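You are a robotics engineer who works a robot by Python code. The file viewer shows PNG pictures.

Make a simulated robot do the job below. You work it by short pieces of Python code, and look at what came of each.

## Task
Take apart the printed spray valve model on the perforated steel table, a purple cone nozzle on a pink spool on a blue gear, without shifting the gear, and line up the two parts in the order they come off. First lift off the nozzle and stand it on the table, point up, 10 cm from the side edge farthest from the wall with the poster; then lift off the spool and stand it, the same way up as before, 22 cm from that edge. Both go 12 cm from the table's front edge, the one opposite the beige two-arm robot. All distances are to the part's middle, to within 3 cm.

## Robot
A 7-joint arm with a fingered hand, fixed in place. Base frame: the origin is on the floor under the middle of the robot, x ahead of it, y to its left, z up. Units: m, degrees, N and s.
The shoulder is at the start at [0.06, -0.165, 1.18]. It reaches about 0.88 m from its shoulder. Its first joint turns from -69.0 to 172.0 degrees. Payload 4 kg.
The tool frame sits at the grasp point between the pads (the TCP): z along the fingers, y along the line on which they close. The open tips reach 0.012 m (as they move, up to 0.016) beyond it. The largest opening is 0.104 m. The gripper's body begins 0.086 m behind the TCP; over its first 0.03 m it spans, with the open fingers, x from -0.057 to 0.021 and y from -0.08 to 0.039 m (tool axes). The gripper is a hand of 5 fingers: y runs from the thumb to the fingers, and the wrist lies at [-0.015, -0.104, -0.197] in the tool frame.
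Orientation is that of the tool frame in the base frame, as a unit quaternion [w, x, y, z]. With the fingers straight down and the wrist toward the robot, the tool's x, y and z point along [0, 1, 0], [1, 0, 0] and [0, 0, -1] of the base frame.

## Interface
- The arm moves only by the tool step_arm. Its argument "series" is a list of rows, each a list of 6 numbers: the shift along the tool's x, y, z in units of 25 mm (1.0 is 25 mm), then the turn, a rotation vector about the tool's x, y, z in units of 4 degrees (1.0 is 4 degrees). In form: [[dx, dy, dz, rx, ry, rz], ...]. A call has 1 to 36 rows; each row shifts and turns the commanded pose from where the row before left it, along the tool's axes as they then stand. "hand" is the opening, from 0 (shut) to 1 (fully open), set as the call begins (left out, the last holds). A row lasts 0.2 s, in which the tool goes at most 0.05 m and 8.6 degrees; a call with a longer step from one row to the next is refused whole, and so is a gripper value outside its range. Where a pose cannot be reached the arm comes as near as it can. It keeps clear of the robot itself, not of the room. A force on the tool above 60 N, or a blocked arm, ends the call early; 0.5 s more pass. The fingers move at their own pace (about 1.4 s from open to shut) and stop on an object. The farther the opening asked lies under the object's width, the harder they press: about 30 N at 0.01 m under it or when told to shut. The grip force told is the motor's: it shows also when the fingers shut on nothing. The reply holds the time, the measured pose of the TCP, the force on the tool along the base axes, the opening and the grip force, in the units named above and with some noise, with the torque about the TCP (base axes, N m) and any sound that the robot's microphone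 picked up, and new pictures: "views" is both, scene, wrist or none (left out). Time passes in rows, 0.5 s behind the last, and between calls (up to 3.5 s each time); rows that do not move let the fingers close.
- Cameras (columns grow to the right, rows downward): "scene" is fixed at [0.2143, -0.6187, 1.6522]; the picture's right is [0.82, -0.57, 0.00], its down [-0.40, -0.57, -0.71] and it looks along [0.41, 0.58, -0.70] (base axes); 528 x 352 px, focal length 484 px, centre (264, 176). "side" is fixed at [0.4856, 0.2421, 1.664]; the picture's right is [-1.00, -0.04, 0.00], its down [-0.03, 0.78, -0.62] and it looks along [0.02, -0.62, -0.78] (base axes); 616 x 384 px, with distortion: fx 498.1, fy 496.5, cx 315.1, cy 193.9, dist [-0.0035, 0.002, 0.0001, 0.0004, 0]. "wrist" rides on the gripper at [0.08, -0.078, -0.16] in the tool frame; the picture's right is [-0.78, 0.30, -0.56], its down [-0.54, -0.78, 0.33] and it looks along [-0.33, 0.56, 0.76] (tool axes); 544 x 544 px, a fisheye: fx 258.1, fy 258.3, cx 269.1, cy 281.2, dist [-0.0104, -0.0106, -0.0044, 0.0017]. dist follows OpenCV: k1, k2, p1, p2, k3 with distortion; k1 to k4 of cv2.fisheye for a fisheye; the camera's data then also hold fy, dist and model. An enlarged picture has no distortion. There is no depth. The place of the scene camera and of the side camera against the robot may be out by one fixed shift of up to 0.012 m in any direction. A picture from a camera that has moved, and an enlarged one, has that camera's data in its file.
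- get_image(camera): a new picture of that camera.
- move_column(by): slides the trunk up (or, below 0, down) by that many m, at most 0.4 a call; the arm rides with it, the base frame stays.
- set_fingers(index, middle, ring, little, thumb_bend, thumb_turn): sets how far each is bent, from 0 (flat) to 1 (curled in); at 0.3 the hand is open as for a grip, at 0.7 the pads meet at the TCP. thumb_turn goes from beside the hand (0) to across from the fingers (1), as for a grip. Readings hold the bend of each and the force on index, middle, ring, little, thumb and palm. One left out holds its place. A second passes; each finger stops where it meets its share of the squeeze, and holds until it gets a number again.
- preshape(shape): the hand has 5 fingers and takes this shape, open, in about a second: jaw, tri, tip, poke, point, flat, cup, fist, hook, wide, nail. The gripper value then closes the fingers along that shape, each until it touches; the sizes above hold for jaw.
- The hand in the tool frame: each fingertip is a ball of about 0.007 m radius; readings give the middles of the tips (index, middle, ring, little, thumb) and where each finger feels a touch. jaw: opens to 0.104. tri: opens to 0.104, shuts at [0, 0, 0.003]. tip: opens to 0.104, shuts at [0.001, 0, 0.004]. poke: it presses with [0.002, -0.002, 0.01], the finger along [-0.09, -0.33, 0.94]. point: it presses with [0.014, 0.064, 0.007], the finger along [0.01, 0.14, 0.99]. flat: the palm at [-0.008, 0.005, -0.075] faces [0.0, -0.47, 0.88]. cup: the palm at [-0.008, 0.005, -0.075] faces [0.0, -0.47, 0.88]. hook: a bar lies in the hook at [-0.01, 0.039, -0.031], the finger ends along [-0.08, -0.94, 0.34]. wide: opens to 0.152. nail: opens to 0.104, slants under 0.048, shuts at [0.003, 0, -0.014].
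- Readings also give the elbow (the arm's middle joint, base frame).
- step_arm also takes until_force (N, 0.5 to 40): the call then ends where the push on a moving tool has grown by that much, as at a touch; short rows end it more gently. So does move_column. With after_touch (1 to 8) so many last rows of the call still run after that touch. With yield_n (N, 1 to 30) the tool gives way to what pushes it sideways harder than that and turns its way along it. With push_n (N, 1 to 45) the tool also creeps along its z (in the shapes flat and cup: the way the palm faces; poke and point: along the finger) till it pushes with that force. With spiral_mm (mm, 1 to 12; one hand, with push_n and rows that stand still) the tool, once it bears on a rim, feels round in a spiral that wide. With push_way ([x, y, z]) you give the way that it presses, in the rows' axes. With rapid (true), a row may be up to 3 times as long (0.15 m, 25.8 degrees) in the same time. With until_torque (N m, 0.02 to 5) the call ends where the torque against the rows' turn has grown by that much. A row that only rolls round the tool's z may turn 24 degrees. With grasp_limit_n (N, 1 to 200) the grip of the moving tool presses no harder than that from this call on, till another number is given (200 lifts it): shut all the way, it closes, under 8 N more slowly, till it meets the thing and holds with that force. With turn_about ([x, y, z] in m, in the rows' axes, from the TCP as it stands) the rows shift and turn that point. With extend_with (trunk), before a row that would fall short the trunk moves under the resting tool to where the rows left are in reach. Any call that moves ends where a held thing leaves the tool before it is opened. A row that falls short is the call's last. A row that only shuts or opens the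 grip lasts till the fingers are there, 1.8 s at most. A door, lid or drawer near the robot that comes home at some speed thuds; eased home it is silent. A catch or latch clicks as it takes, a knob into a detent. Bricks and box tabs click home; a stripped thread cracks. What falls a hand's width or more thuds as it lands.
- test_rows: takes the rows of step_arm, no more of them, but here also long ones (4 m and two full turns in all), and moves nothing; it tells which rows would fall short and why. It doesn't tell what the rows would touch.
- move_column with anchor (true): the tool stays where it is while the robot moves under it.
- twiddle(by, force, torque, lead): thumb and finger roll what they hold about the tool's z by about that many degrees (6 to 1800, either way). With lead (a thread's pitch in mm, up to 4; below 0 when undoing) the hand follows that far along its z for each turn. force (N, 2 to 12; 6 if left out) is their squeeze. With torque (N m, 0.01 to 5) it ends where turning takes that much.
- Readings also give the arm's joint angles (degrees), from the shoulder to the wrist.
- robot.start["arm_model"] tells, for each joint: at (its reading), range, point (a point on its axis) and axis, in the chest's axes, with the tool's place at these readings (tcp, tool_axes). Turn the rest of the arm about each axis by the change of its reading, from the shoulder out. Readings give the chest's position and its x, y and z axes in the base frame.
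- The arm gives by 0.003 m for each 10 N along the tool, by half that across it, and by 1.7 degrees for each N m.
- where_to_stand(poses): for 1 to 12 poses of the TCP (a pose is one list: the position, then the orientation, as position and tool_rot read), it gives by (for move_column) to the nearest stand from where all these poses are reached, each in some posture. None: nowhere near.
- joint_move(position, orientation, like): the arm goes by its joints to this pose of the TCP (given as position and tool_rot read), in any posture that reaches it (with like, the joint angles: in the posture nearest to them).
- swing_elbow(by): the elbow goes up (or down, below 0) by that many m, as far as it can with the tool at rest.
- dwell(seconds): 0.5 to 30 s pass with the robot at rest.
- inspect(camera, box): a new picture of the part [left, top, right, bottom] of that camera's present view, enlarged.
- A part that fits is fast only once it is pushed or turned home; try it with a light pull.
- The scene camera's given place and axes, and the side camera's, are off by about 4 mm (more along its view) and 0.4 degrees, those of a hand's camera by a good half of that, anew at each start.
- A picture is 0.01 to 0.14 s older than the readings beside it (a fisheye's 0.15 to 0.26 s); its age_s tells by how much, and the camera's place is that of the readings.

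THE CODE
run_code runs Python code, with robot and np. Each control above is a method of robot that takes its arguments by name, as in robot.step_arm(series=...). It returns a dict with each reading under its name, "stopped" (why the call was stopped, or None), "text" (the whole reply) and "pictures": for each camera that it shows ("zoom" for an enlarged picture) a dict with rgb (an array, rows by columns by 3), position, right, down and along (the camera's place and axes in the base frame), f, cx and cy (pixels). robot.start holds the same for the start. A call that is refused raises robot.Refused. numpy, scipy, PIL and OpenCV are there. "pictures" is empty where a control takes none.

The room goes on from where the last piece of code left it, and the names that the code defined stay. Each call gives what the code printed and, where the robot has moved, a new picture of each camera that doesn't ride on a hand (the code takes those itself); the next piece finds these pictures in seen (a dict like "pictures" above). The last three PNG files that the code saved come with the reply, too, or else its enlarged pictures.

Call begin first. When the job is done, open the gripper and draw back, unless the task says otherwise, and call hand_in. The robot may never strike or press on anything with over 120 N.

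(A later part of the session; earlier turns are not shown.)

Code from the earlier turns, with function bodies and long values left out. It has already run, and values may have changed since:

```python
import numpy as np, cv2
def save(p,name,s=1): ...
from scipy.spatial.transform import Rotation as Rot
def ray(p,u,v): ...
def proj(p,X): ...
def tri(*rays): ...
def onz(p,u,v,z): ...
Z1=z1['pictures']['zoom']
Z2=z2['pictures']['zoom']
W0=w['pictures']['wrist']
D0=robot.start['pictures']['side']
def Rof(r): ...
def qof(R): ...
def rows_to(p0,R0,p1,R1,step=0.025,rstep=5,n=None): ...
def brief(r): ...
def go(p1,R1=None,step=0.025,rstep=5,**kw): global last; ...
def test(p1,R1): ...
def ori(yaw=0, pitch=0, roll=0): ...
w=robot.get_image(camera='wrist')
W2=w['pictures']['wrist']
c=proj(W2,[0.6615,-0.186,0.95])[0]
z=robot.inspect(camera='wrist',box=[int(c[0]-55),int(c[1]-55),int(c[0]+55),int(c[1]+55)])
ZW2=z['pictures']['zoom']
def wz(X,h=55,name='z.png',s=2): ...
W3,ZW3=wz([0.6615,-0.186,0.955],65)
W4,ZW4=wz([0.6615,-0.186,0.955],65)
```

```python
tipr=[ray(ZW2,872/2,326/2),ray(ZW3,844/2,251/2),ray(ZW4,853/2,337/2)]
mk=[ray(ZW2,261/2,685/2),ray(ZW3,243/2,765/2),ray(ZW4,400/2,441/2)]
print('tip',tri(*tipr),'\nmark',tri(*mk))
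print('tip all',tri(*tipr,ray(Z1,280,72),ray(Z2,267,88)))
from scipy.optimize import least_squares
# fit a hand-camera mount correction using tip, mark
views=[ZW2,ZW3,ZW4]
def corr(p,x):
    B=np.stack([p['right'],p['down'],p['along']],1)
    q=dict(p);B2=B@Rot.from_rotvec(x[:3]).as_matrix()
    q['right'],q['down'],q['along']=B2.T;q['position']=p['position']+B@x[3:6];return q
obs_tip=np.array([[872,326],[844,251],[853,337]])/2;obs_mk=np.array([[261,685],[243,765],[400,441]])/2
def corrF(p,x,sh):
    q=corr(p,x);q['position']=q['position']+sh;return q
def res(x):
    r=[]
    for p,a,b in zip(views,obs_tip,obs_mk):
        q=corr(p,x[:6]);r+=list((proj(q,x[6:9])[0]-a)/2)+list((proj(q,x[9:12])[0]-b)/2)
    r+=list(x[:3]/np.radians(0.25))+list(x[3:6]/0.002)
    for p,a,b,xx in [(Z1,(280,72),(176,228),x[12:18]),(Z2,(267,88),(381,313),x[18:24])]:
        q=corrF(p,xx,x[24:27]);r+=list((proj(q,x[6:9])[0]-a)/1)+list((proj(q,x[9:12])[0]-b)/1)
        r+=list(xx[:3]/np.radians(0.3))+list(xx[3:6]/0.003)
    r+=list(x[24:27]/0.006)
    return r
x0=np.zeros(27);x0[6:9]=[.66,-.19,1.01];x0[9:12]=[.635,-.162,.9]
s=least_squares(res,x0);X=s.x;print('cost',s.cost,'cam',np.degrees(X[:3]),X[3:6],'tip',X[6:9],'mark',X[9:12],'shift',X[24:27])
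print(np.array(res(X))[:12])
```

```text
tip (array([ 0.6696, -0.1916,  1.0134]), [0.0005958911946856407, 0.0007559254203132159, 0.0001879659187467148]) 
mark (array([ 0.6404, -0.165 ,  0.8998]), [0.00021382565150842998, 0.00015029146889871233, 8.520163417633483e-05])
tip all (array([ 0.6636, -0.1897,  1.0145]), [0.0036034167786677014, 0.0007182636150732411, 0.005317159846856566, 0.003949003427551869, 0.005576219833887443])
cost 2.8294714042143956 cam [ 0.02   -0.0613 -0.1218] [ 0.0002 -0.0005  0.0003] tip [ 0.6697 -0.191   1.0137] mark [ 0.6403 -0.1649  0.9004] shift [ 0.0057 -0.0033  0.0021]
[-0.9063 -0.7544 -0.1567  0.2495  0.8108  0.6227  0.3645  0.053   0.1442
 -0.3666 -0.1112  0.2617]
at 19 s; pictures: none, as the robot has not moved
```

```python
AX=np.array([0.6697,-0.1913])
def fitc(p,pts,z0):
    pts=np.array(pts)/2
    def f(x):
        return [np.linalg.norm(onz(p,u,v,x[0])[:2]-AX)-x[1] for u,v in pts]
    s=least_squares(f,[z0,0.02]);return s.x,np.abs(s.fun).max()
for n,pts,z0 in [('noz flange top',[(585,374),(566,395),(575,440),(620,490),(680,535),(740,558),(780,550),(789,525)],.97),
 ('noz flange bot',[(536,435),(545,468),(580,515),(640,560),(700,587),(740,591)],.96),
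 ('spool top fl bot',[(520,460),(540,505),(590,555),(660,598),(715,612)],.955),
 ('spool low fl top',[(460,551),(422,580),(430,630),(480,685),(550,728),(610,738),(648,705)],.93),
 ('spool low fl bot',[(408,610),(425,655),(480,715),(550,752),(600,756)],.925),
 ('barrel bot',[(597,412),(610,450),(660,495),(720,524),(760,520)],.97),
 ('spool core bot',[(493,597),(505,630),(550,665),(590,674)],.93)]:
    print(n,fitc(ZW3,pts,z0))
# silhouette points: closest approach to the axis
def sil(p,u,v):
    o,d=ray(p,u/2,v/2);t=((AX-o[:2])@d[:2])/(d[:2]@d[:2]);P=o+t*d;return P[2],np.linalg.norm(P[:2]-AX)
for uv in [(600,400),(625,370),(648,338),(700,305),(818,233),(868,265),(830,400),(812,455),(780,495),(520,555),(640,625)]:print(uv,np.round(sil(ZW3,*uv),4))
print('corner',onz(W2,470/2,950/2,.9),onz(W2,520/2,830/2,.9),onz(W2,600/2,615/2,.9),onz(W2,250/2,852/2,.9),onz(W2,100/2,722/2,.9))
print('W0',onz(W0,347/2,530/2,.9),onz(W0,200/2,432/2,.9),onz(W0,470/2,355/2,.9))
```

```text
noz flange top (array([0.9683, 0.0221]), np.float64(0.0010662236752738523))
noz flange bot (array([0.9608, 0.0213]), np.float64(0.0006676172784771221))
spool top fl bot (array([0.9571, 0.022 ]), np.float64(0.0005085043968563845))
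spool low fl top (array([0.9288, 0.022 ]), np.float64(0.0008743607140948469))
spool low fl bot (array([0.9245, 0.0215]), np.float64(0.00038268547080600596))
barrel bot (array([0.969 , 0.0157]), np.float64(0.0010240412294362702))
spool core bot (array([0.9323, 0.0109]), np.float64(0.0005127004503996269))
(600, 400) [0.9698 0.0164]
(625, 370) [0.9763 0.0162]
(648, 338) [0.9829 0.0163]
(700, 305) [0.9923 0.013 ]
(818, 233) [1.0131 0.0053]
(868, 265) [1.014  0.0038]
(830, 400) [0.993  0.0123]
(812, 455) [0.984  0.0155]
(780, 495) [0.9754 0.0155]
(520, 555) [0.9398 0.0116]
(640, 625) [0.9426 0.0109]
corner [ 0.4599 -0.3424  0.9   ] [ 0.5613 -0.3422  0.9   ] [ 0.8002 -0.3421  0.9   ] [ 0.4458 -0.1849  0.9   ] [ 0.4461 -0.0689  0.9   ]
W0 [ 0.4574 -0.3436  0.9   ] [ 0.4536 -0.1609  0.9   ] [ 0.7732 -0.342   0.9   ]
at 19 s; pictures: none, as the robot has not moved
```

```python
go([0.60,-0.19,1.12],ori(5,0))
last=robot.preshape(shape='tri');print(last['fingertips'],last['bend'])
for h in [0.6,0.42,0.31]:
    last=robot.step_arm(series=[[0]*6]*5,hand=h);print(h,last['gripper_width'],last['fingertips'],last['bend'])
w=robot.get_image(camera='wrist');save(w['pictures']['wrist'],'w.png',2)
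c=proj(D0,np.array(last['position'])+[0,0,0.03])[0]
z=robot.inspect(camera='side',box=[int(c[0]-80),int(c[1]-60),int(c[0]+80),int(c[1]+60)]);save(z['pictures']['zoom'],'z.png',2)
```

```text
t 21.0 pos [0.6113, -0.1949, 1.1158] q [0.009, 0.563, 0.825, 0.05] F [-0.3, 0.4, 0.6] w 0.1035 g 0.1 ff [0.1, 0.0, 0.0, 0.1, 0.1, 0.0] stopped None 
  J [-29.0, 147.6, 16.2, 96.7, -31.8, 23.1, 172.0] elbow [0.2155, -0.3413, 1.4221]
  >> out of reach, approached as far as the arm can: row 10 (row 10: joint 2, 7 at its end (1 is at the shoulder); short by 0.003 m and 3.0 degrees)
  >> joints allow a turn about the tool's z of: [0.0, -90.0]
[[0.0076, 0.0578, 0.0035], [-0.0095, 0.0589, 0.0041], [-0.025, -0.0066, -0.052], [-0.0362, -0.0093, -0.0552], [-0.0001, -0.0588, 0.0015]] [0.31, 0.3, 0.93, 0.92, 0.3, 0.97]
0.6 0.0618 [[0.0096, 0.0379, 0.0045], [-0.0086, 0.0384, 0.0039], [-0.0254, -0.0066, -0.0554], [-0.0366, -0.0084, -0.0618], [0.0, -0.0388, 0.0038]] [0.46, 0.46, 0.95, 0.96, 0.46, 0.99]
0.42 0.0421 [[0.009, 0.0286, 0.004], [-0.0086, 0.0291, 0.0033], [-0.0254, -0.0066, -0.0554], [-0.0361, -0.0078, -0.0621], [-0.0004, -0.0309, 0.0022]] [0.53, 0.53, 0.95, 0.96, 0.54, 1.0]
0.31 0.033 [[0.0096, 0.023, 0.0041], [-0.009, 0.0231, 0.0038], [-0.0254, -0.0066, -0.0554], [-0.0361, -0.0078, -0.0621], [0.0002, -0.0246, 0.0036]] [0.57, 0.57, 0.95, 0.96, 0.57, 1.0]
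at 27 s; pictures: scene, side, w.png, z.png
```

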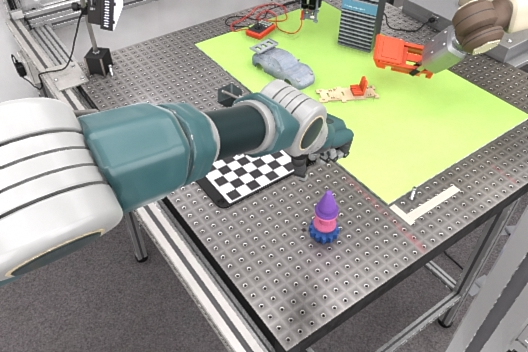

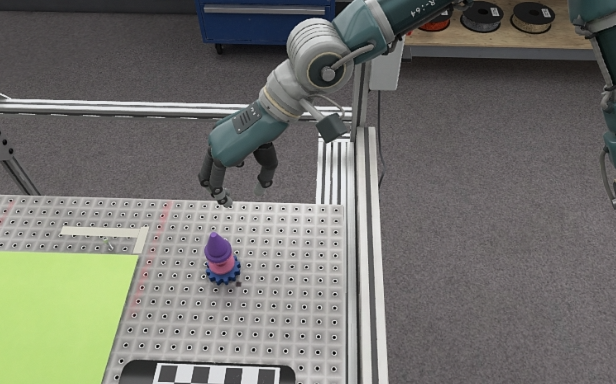

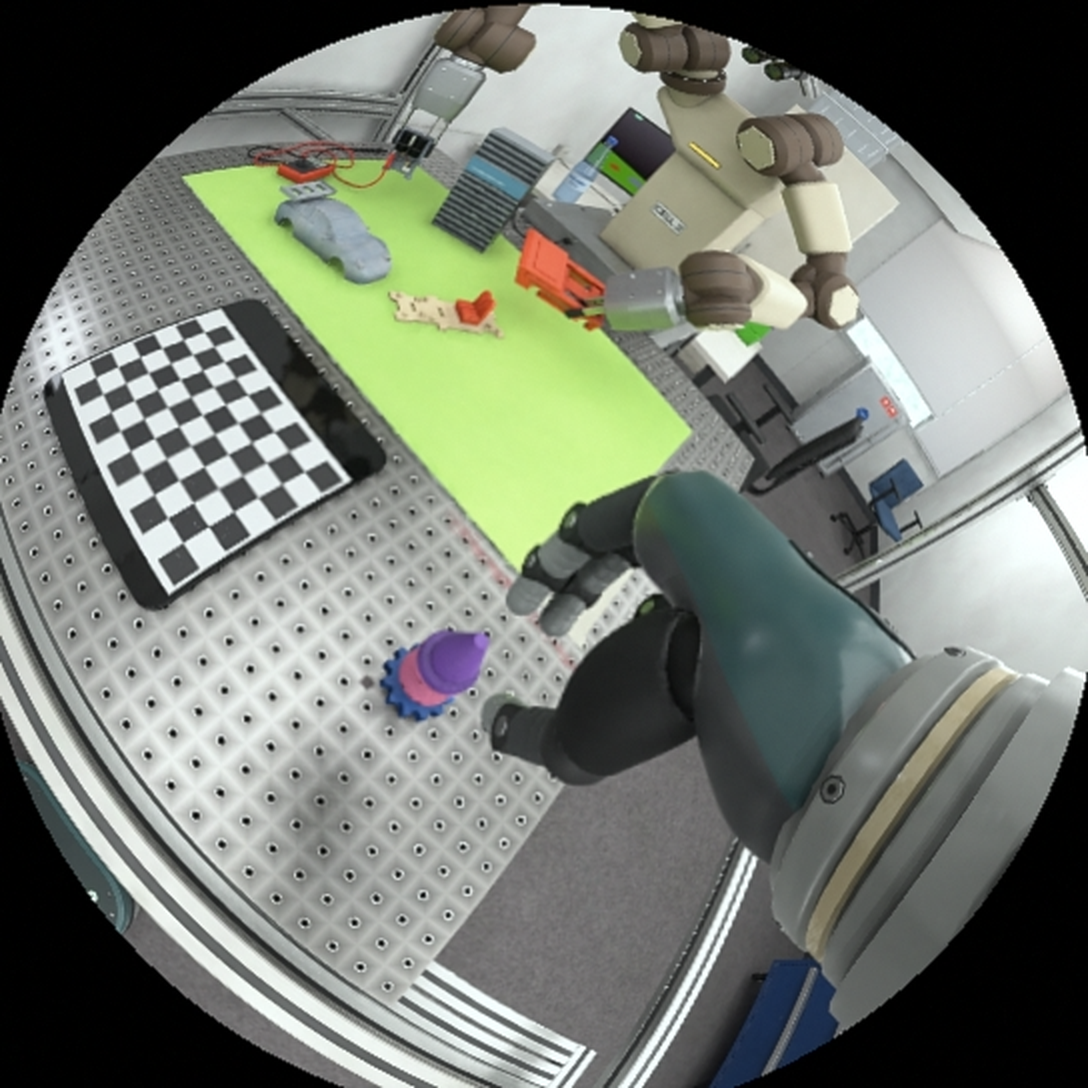

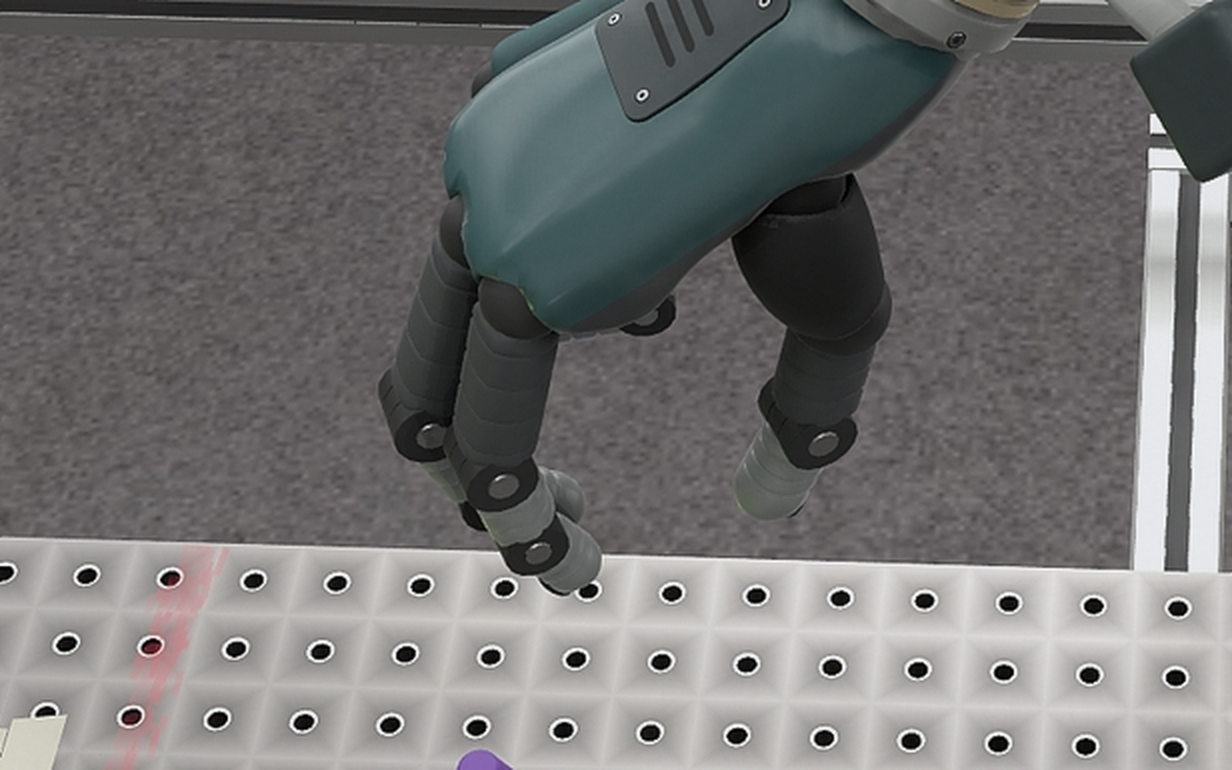

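```python
go([0.60,-0.195,1.17],ori(40,10))
last=robot.joint_move(position=[0.56,-0.19,1.16],orientation=qof(ori(10,0)),like=[-20,120,33,115,90,-45,48]);brief(last)
```

```text
t 28.3 pos [0.5992, -0.1953, 1.1676] q [0.038, 0.42, 0.903, 0.079] F [1.4, -0.3, -0.8] w 0.033 g 0.1 ff [0.0, 0.0, 0.0, 0.0, 0.0, 0.0] stopped None 
  J [-31.3, 134.4, 31.2, 91.9, -32.6, 37.5, 151.2] elbow [0.2028, -0.4011, 1.3824]
  >> joints allow a turn about the tool's z of: [20.0, -80.0]
t 32.1 pos [0.561, -0.1897, 1.1594] q [0.0, 0.643, 0.766, 0.001] F [0.1, -1.0, 0.7] w 0.033 g 0.0 ff [0.0, 0.1, 0.1, 0.0, 0.1, 0.0] stopped None 
  J [-28.9, 134.6, 38.7, 103.9, 106.2, -50.2, 36.1] elbow [0.1938, -0.4014, 1.3896]
at 32 s; pictures: scene, side
```

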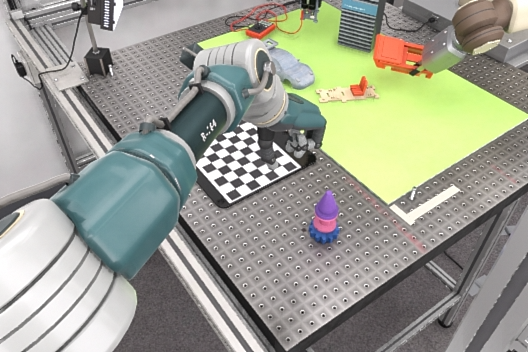

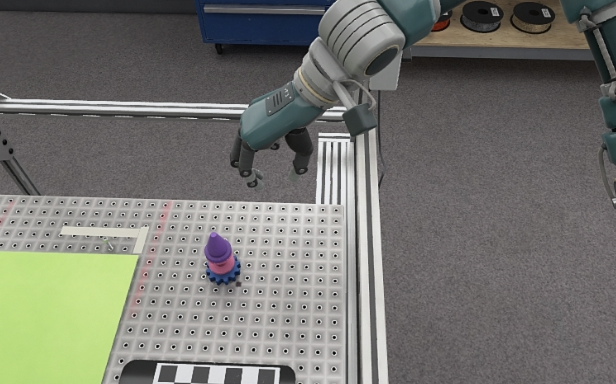

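```python
RG=ori(0,0)
def testpath(pts,R):
    p=last['position'];R0=Rof(last);rows=[]
    for q in pts:
        rows+=rows_to(p,R0,q,R,0.05,8);p=q;R0=R
    print(len(rows),robot.test_rows(series=rows)['text'])
testpath([[*AX,1.06],[*AX,0.982],[*AX,1.07],[0.579,-0.2425,1.07],[0.579,-0.2425,0.92]],RG)
go([*AX,1.10],RG,hand=0.65)
go([*AX,1.045],RG,step=0.012)
W5,ZW5=wz([*AX,1.0],75)
```

```text
14 every row is in reach
fingertips at the last pose, as now bent (base frame): [[0.602, -0.234, 0.917], [0.601, -0.252, 0.917], [0.571, -0.268, 0.976], [0.57, -0.279, 0.983], [0.554, -0.243, 0.918]]
t 33.7 pos [0.6676, -0.191, 1.1021] q [-0.001, 0.707, 0.707, -0.002] F [0.3, 0.5, 0.2] w 0.065 g 0.1 ff [0.0, 0.0, 0.0, 0.0, 0.1, 0.0] stopped None 
  J [-49.1, 143.9, 45.4, 84.2, 99.4, -48.7, 43.2] elbow [0.2855, -0.3525, 1.3538]
  >> joints allow a turn about the tool's z of: [40.0, -70.0]
t 35.2 pos [0.6711, -0.1912, 1.0421] q [-0.002, 0.707, 0.707, 0.0] F [-1.1, -0.5, 0.2] w 0.065 g 0.1 ff [0.0, 0.1, 0.0, 0.0, 0.0, 0.0] stopped None 
  J [-53.3, 144.2, 42.1, 86.4, 93.4, -42.1, 49.2] elbow [0.2952, -0.3527, 1.3374]
  >> joints allow a turn about the tool's z of: [30.0, -70.0]
at 35 s; pictures: scene, side, z.png
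```

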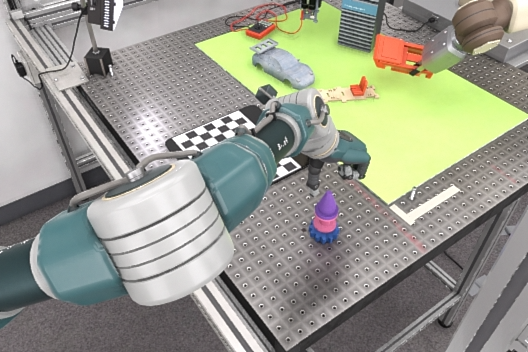

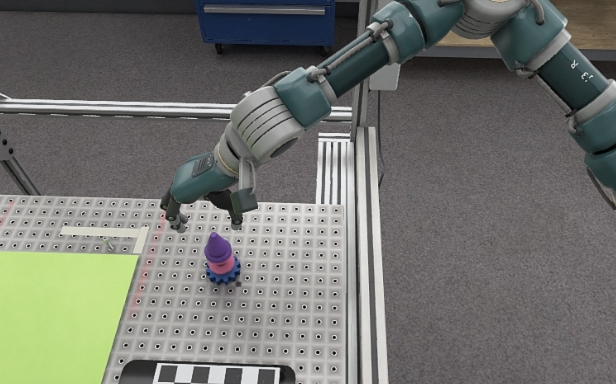

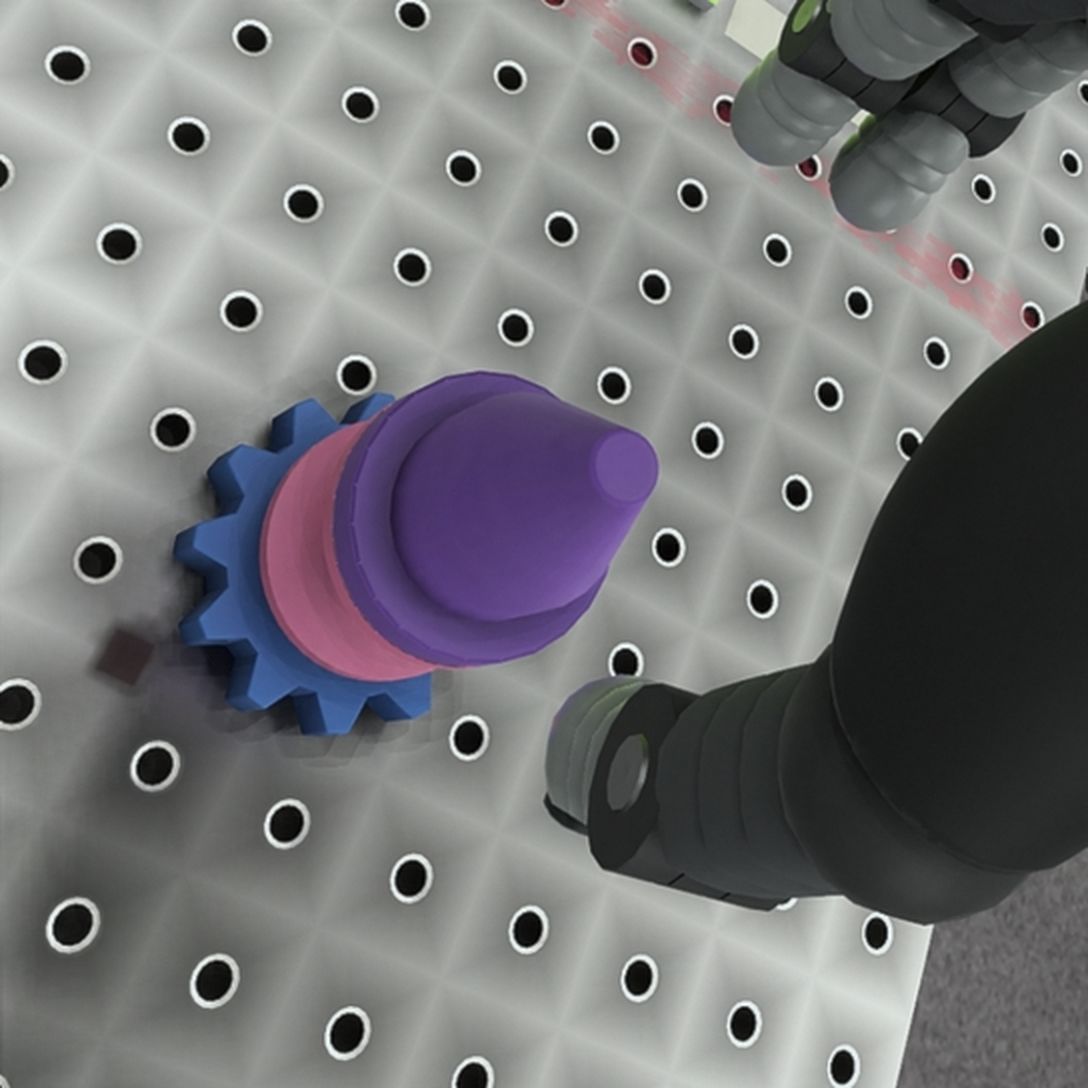

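```python
def tipsB(r): return np.array(r['position'])+Rof(r).apply(np.array(r['fingertips']))
print(onz(ZW5,625/2,466/2,1.0135),onz(ZW5,124/2,656/2,0.9))
print(proj(ZW5,tipsB(last))*2)
def settle(n=3,**kw):
    global last
    last=robot.step_arm(series=[[0]*6]*n,**kw);return last
def fine(p,R,step=0.008,it=2,**kw):
    global last
    settle(2)
    for i in range(it):
        rows=rows_to(last['position'],Rof(last),p,R,step,3)
        last=robot.step_arm(series=rows+[[0]*6]*2,**kw)
        if last['stopped'] or np.linalg.norm(np.array(last['position'])-p)<0.0006:break
    brief(last)
fine([*AX,1.02],RG)
fine([*AX,0.9825],RG,step=0.005,until_force=4)
print(tipsB(last))
W6,ZW6=wz([*AX,0.975],75)
z=robot.inspect(camera='side',box=[170,200,280,300]);save(z['pictures']['zoom'],'z2.png',2)
```

```text
[ 0.669  -0.1898  1.0135] [ 0.6396 -0.1633  0.9   ]
[[ 782.7053  122.0841]
 [ 883.0591  185.3411]
 [1247.7938  494.9384]
 [1376.7049  546.8194]
 [ 618.2209  771.5783]]
t 38.5 pos [0.6686, -0.1916, 1.0199] q [-0.003, 0.707, 0.707, 0.0] F [0.0, 0.1, 0.0] w 0.065 g 0.0 ff [0.0, 0.0, 0.1, 0.1, 0.1, 0.0] stopped None 
  J [-54.8, 144.2, 40.8, 87.4, 90.9, -39.7, 51.8] elbow [0.3006, -0.3535, 1.3272]
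  >> mean force: [0.17, 0.1, -0.23]
  >> joints allow a turn about the tool's z of: [30.0, -60.0]
t 42.0 pos [0.6713, -0.1928, 0.9818] q [0.0, 0.707, 0.707, 0.0] F [0.1, -0.4, 0.7] w 0.065 g 0.0 ff [0.2, 0.0, 0.0, 0.0, 0.0, 0.0] stopped None 
  J [-58.0, 145.1, 38.8, 87.7, 85.5, -35.9, 57.2] elbow [0.3092, -0.3502, 1.3179]
  >> mean force: [-0.15, 0.11, -0.14]
  >> joints allow a turn about the tool's z of: [30.0, -60.0]
[[ 0.7123 -0.1841  0.9782]
 [ 0.7132 -0.2018  0.978 ]
 [ 0.6647 -0.2182  1.0372]
 [ 0.6635 -0.2289  1.0439]
 [ 0.6291 -0.1928  0.9789]]
at 42 s; pictures: scene, side, z.png, z2.png
```

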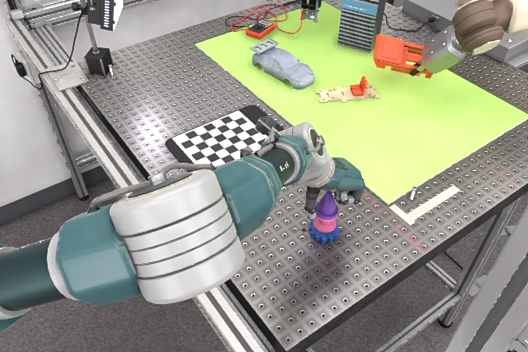

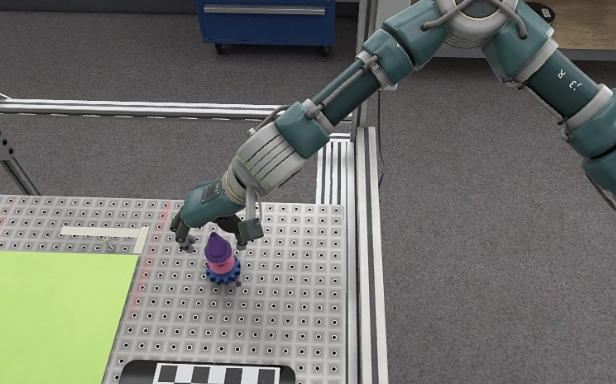

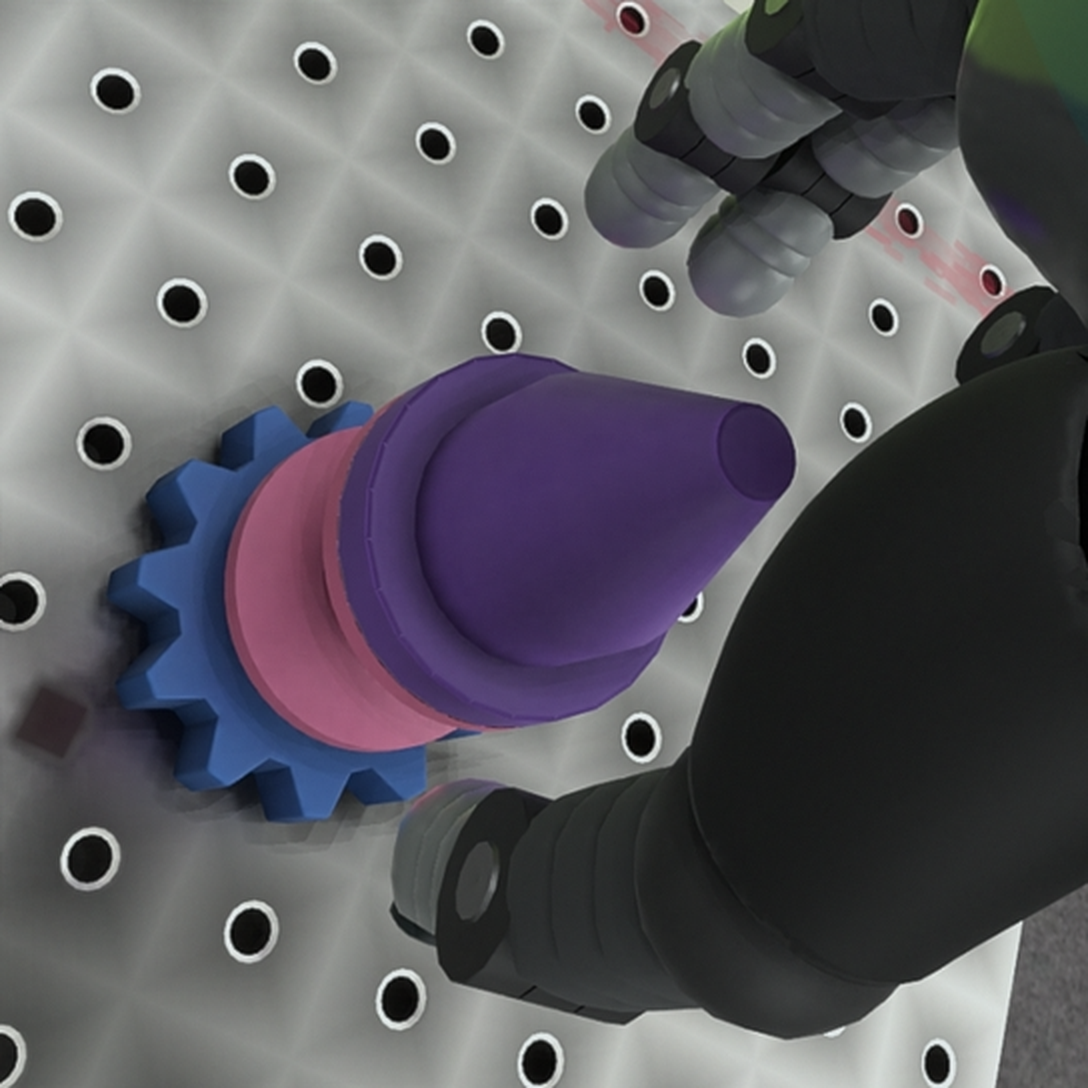

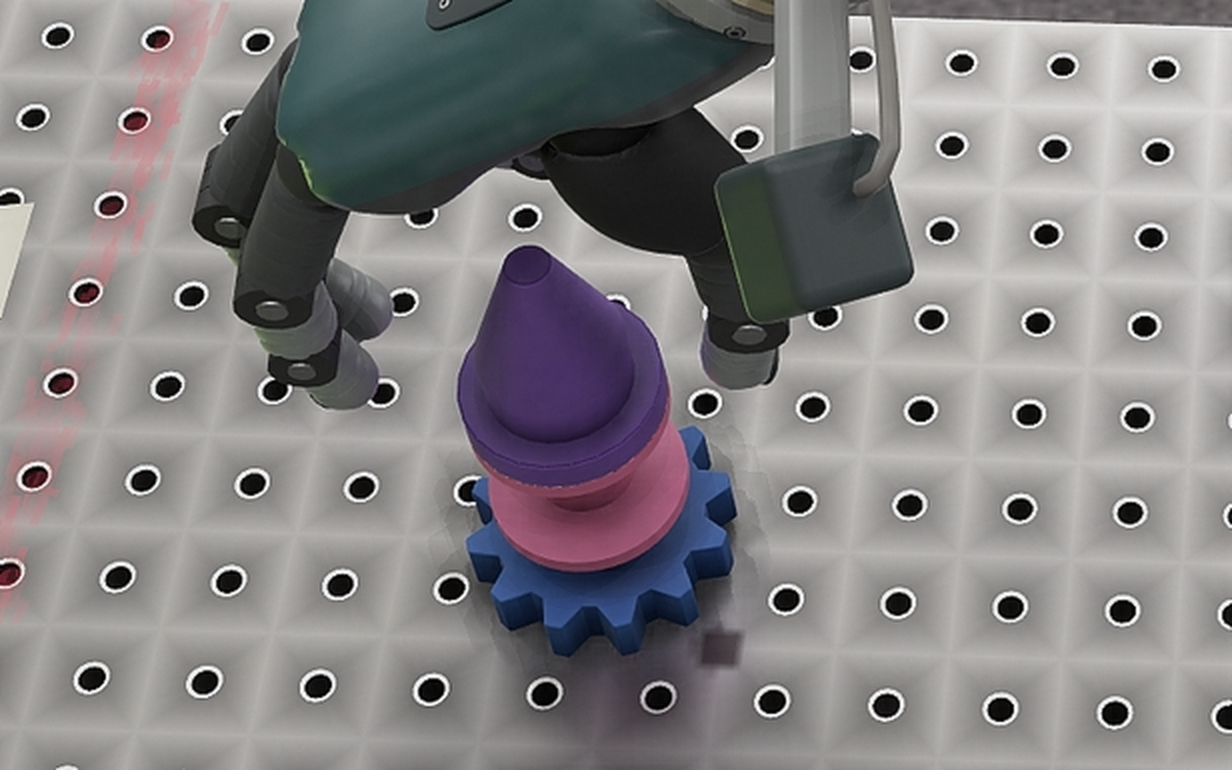

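```python
def inTool(p):
    # tool pose implied by the hand camera's data
    B=np.stack([p['right'],p['down'],p['along']],1)
    Wc=robot.start['pictures']['wrist'];R0=Rof(robot.start).as_matrix()
    B0=np.stack([Wc['right'],Wc['down'],Wc['along']],1)
    Bt=R0.T@B0;ct=R0.T@(Wc['position']-np.array(robot.start['position']))
    R=B@Bt.T;return p['position']-R@ct
print('tip',onz(ZW6,757/2,452/2,1.0135),'tcp by cam',inTool(ZW6),'mark',onz(ZW6,51/2,720/2,.9))
print(tri(ray(ZW6,757/2,452/2),ray(ZW5,625/2,466/2),*tipr))
def meanpos(n=4):
    P=[settle(1)['position'] for i in range(n)];print(np.array(P));return np.mean(P,0)
pm=meanpos()
```

```text
tip [ 0.6674 -0.1914  1.0135] tcp by cam [ 0.6694 -0.1914  0.9828] mark [ 0.638 -0.165  0.9  ]
(array([ 0.6689, -0.1913,  1.0133]), [0.0013354194164783, 0.001388235428638907, 0.0009616262962950394, 0.0005686624060810726, 0.0007742663804391377])
[[ 0.6713 -0.1929  0.9818]
 [ 0.6714 -0.1929  0.9819]
 [ 0.6714 -0.1929  0.9819]
 [ 0.6714 -0.1929  0.9819]]
at 43 s; pictures: scene, side
```

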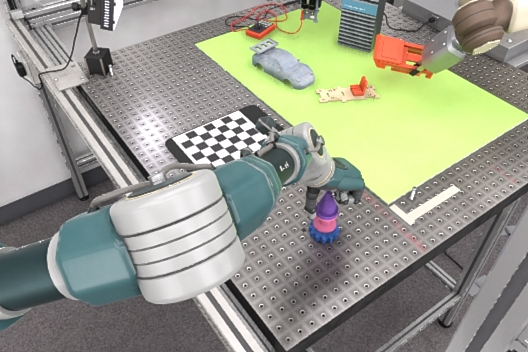

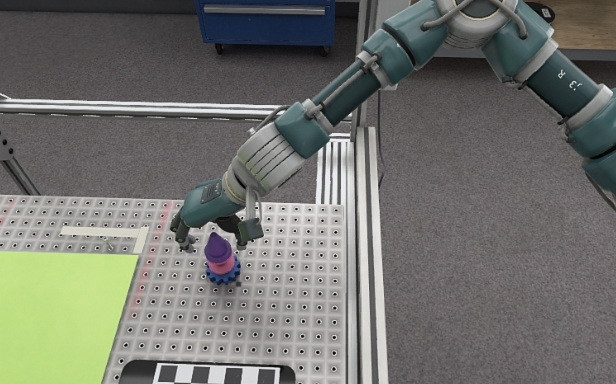

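```python
T=tipsB(last);print(T[[0,1,4]])
print('cam',ZW6['position'],np.array(last['position'])+Rof(last).apply([0.08,-0.078,-0.16]))
print(onz(ZW6,635/2,197/2,T[0,2]),onz(ZW6,740/2,263/2,T[1,2]))
print(proj(ZW6,T[[0,1,4]])*2)
def fitxy(p,circs):
    def f(x):
        r=[]
        for pts,z,rad in circs:
            r+=[np.linalg.norm(onz(p,u/2,v/2,z+x[2])[:2]-x[:2])-rad for u,v in pts]
        return r
    s=least_squares(f,[*AX,0]);return s.x,np.abs(s.fun).max()
print(fitxy(ZW6,[([(520,354),(440,385),(385,460),(371,560),(410,650),(470,690),(550,706),(630,683),(662,640)],0.969,0.022),([(470,415),(417,510),(440,600),(500,652),(560,666)],0.969,0.016),([(757,404),(795,460),(765,500),(718,445)],1.0135,0.0045)]))
```

```text
[[ 0.7124 -0.1842  0.9783]
 [ 0.7133 -0.2019  0.9781]
 [ 0.6292 -0.1929  0.979 ]]
cam [ 0.5922 -0.1126  1.1424] [ 0.5934 -0.1129  1.1419]
[ 0.7101 -0.1844  0.9783] [ 0.7111 -0.2022  0.9781]
[[638.8534 182.2619]
 [742.6927 248.3626]
 [469.3613 848.9725]]
(array([ 0.6691, -0.1932, -0.0028]), np.float64(0.0010627165228362344))
at 43 s; pictures: none, as the robot has not moved
```

```python
fine([0.6696,-0.1912,0.9822],RG,it=3)
settle(5,hand=0.38);brief(last);print(tipsB(last)[[0,1,4]])
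W7,ZW7=wz([*AX,0.98],60)
z=robot.inspect(camera='side',box=[180,210,265,290]);save(z['pictures']['zoom'],'z2.png',2)
z=robot.inspect(camera='scene',box=[285,170,365,250]);save(z['pictures']['zoom'],'z3.png',2)
```

```text
t 45.1 pos [0.6696, -0.1914, 0.9822] q [0.0, 0.707, 0.707, 0.0] F [-0.9, -0.1, -0.8] w 0.065 g 0.1 ff [0.0, 0.0, 0.1, 0.0, 0.0, 0.0] stopped None 
  J [-58.0, 145.2, 38.7, 88.1, 85.1, -35.8, 57.9] elbow [0.3092, -0.3502, 1.3179]
  >> mean force: [0.31, 0.51, -0.04]
  >> joints allow a turn about the tool's z of: [30.0, -60.0]
t 46.9 pos [0.6696, -0.1913, 0.9823] q [0.0, 0.707, 0.707, 0.0] F [0.2, -0.6, -0.8] w 0.0394 g 0.0 ff [0.1, 0.1, 0.0, 0.0, 0.0, 0.0] stopped None 
  J [-57.9, 145.2, 38.7, 88.1, 85.1, -35.8, 57.9] elbow [0.3092, -0.3502, 1.3179]
  >> mean force: [0.03, -0.22, 0.09]
  >> joints allow a turn about the tool's z of: [30.0, -60.0]
[[ 0.6975 -0.1832  0.9784]
 [ 0.6958 -0.2005  0.9794]
 [ 0.6419 -0.1914  0.9796]]
at 47 s; pictures: scene, side, z.png, z2.png, z3.png
```

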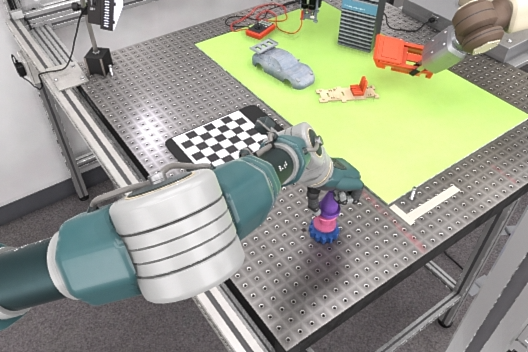

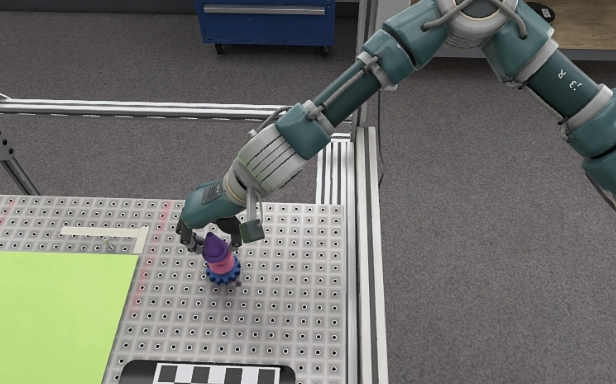

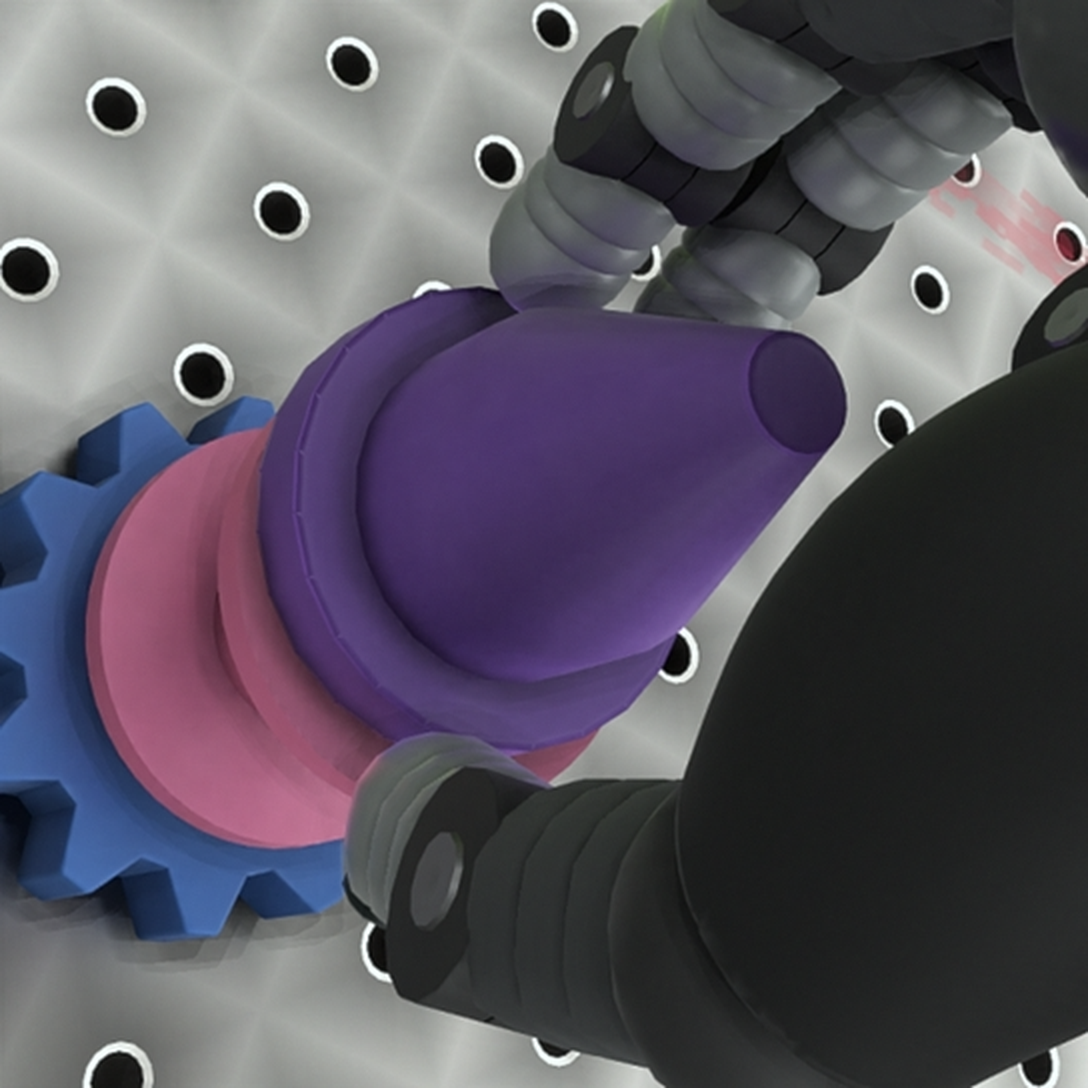

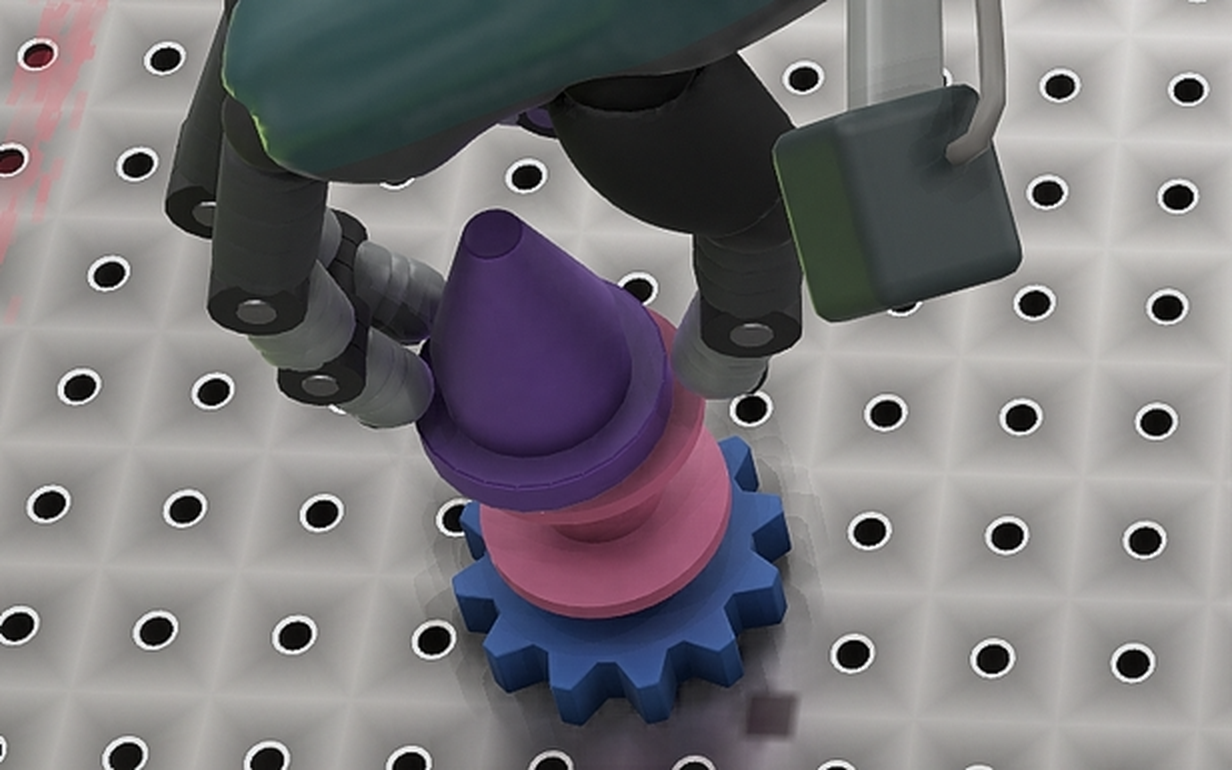

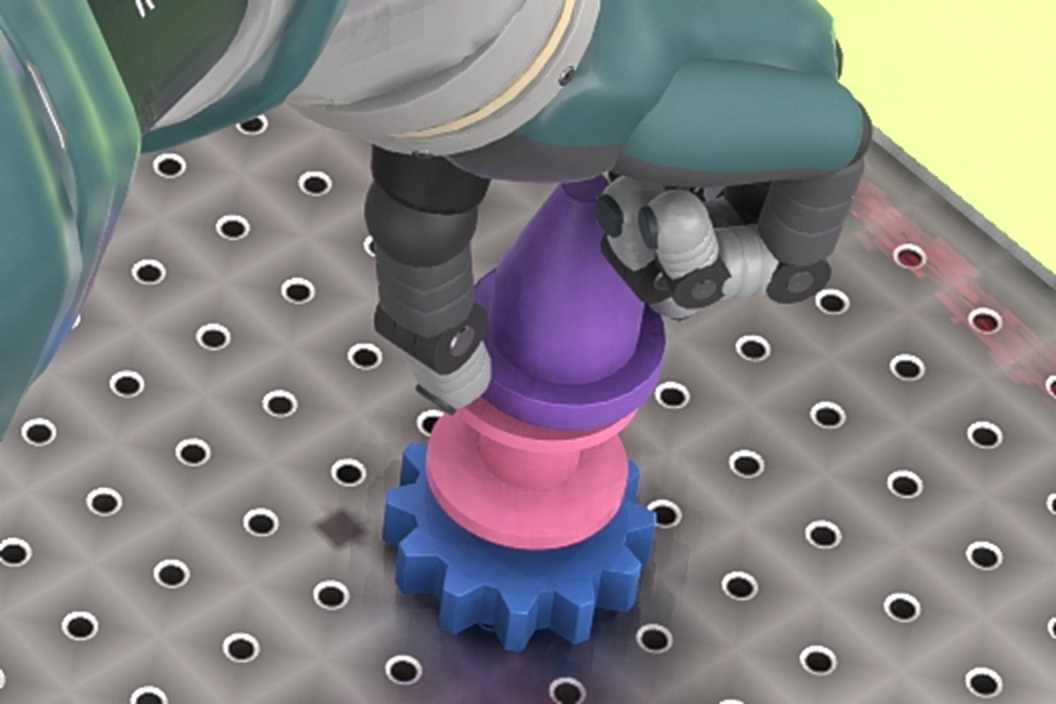

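```python
T=tipsB(last)
print('index by cam',onz(ZW7,553/2,255/2,T[0,2]),T[0])
print('tip',onz(ZW7,797/2,393/2,1.0135), 'TCP cam',ZW7['position']-Rof(last).apply([0.08,-0.078,-0.16]))
print('nozzle',fitxy(ZW7,[([(460,288),(385,312),(318,395),(298,510),(340,640),(430,708),(630,705),(668,650)],0.969,0.022),([(420,365),(358,480),(385,590),(460,660),(540,681)],0.969,0.016),([(790,331),(846,400),(805,455),(749,385)],1.0135,0.0045)]))
Z7s=z['pictures']['zoom']
z=robot.inspect(camera='side',box=[175,215,270,300]);Z2b=z['pictures']['zoom']
a=Z2['rgb'].astype(float);b=Z2b['rgb'].astype(float)
save(np.hstack([Z2['rgb'],Z2b['rgb'],]),'cmp.png',1.3);save(((a+b)/2).astype(np.uint8),'cmp2.png',2)
```

```text
index by cam [ 0.6939 -0.1825  0.9784] [ 0.6975 -0.1832  0.9784]
tip [ 0.6734 -0.1912  1.0135] TCP cam [ 0.6684 -0.1916  0.9823]
nozzle (array([ 0.6739, -0.1919, -0.0007]), np.float64(0.00099840625118338))
at 47 s; pictures: cmp.png, cmp2.png
```

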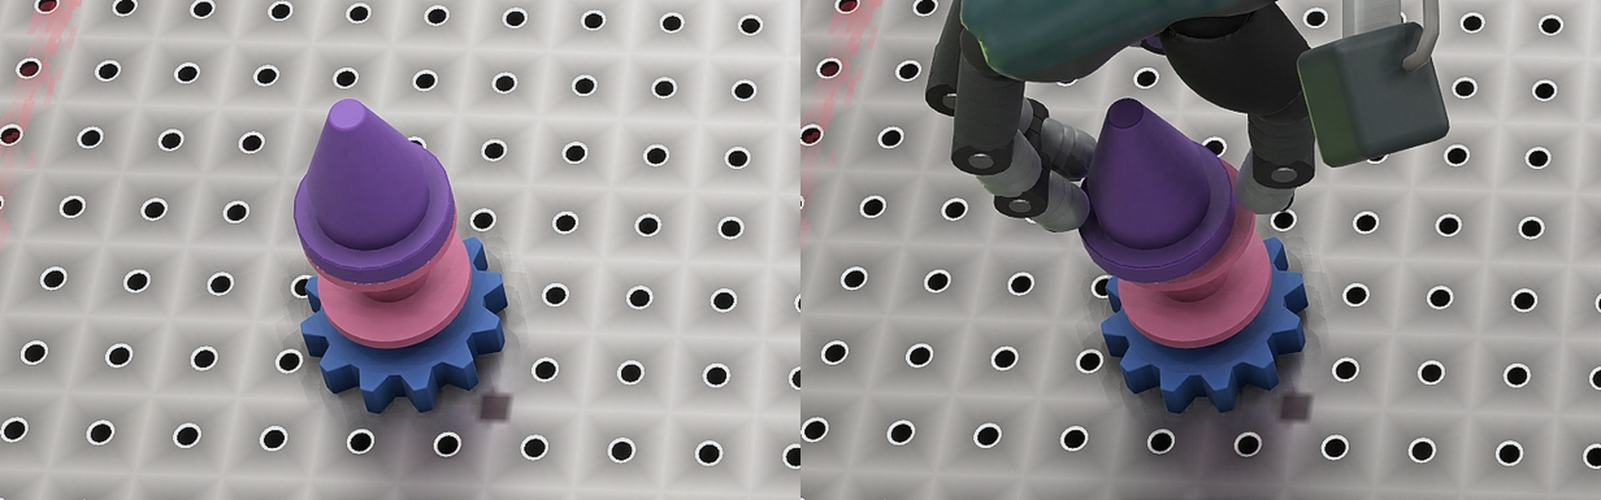

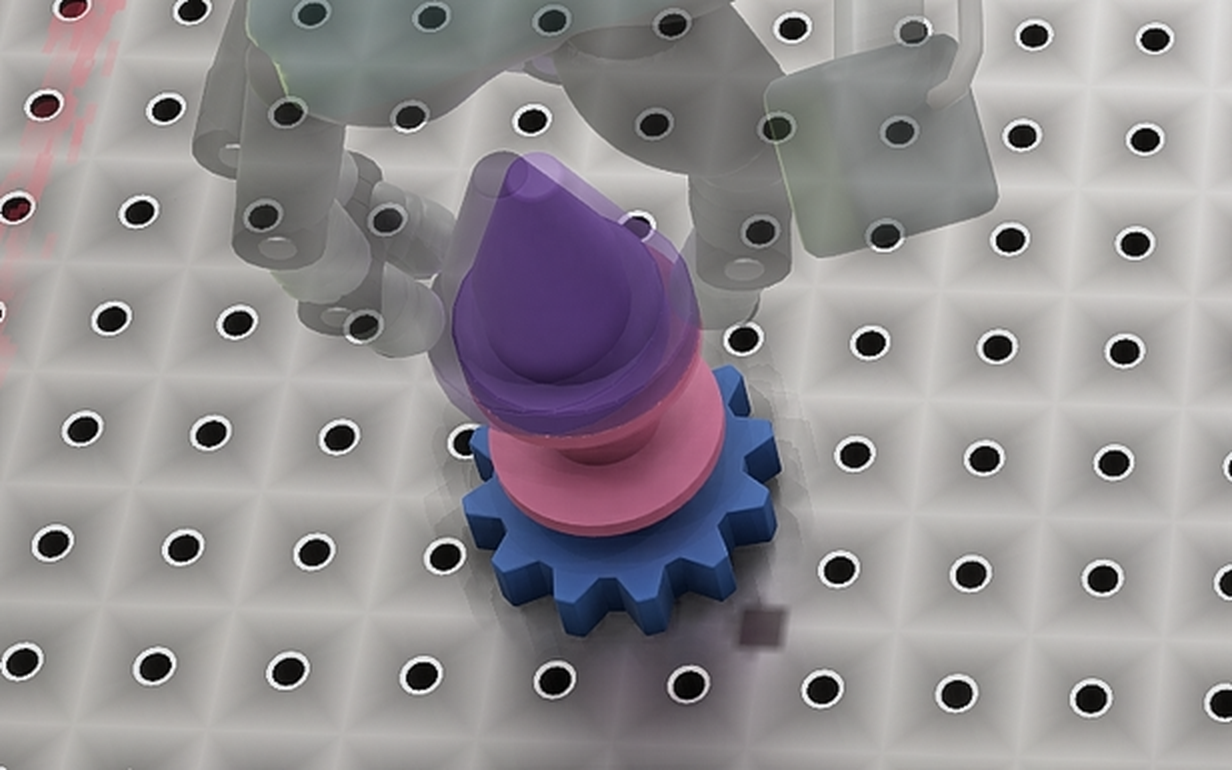

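```python
last=robot.step_arm(series=rows_to(last['position'],Rof(last),[0.6738,-0.1913,0.9828],RG,n=2)+[[0]*6]*2);brief(last)
last=robot.step_arm(series=[[0]*6]*10,hand=0.0,grasp_limit_n=5);print(last['text']);print(tipsB(last)[[0,1,4]])
W8,ZW8=wz([*AX,0.98],60)
z=robot.inspect(camera='side',box=[175,215,270,300]);save(z['pictures']['zoom'],'z2.png',2)
```

```text
t 47.8 pos [0.6724, -0.1911, 0.9811] q [0.0, 0.707, 0.707, 0.0] F [0.1, -0.7, 0.7] w 0.0394 g 0.1 ff [0.0, 0.0, 0.0, 0.0, 0.0, 0.0] stopped None 
  J [-58.3, 145.3, 38.9, 87.4, 85.6, -35.7, 57.1] elbow [0.3139, -0.3453, 1.3206]
  >> mean force: [-0.49, -0.08, 0.0]
  >> joints allow a turn about the tool's z of: [20.0, -60.0]
t: 50.4
position: [0.6723, -0.1912, 0.9813]
tool_rot: [0.0, 0.707, 0.707, 0.0]
ft_force: [-0.2, 0.1, 0.6]
mean force: [-0.06, 0.05, 0.22]
moment: [-0.03, 0.0, 0.02]
gripper_width: 0.0266
grasp_force: 5.0
shape: tri
bend: [0.6, 0.61, 1.0, 1.0, 0.6, 1.0]
finger forces: [2.8, 2.2, 0.0, 0.0, 4.3, 0.1]
fingertips: [[0.0081, 0.0199, 0.0039], [-0.0095, 0.0187, 0.0041], [-0.0246, -0.006, -0.0647], [-0.037, -0.0059, -0.0688], [-0.0005, -0.0218, 0.0022]]
touch: [[0.006, 0.0157, 0.0034], [-0.0063, 0.0153, 0.0063], -, -, [0.0017, -0.0159, 0.0029]]
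joint angles: [-58.3, 145.3, 38.8, 87.4, 85.6, -35.7, 57.1]
elbow: [0.3139, -0.3453, 1.3206]
joints allow a turn about the tool's z of: [20.0, -60.0]
trunk travel left (down, up): [-0.675, 0.235]
chest position: [0.0043, -0.0023, 1.1797]
chest axes: [[1.0, 0.0, -0.003], [0.0, 1.0, 0.0026], [0.003, -0.0026, 1.0]]
[[ 0.6922 -0.1831  0.9774]
 [ 0.691  -0.2007  0.9772]
 [ 0.6505 -0.1917  0.9791]]
at 50 s; pictures: scene, side, z.png, z2.png
```

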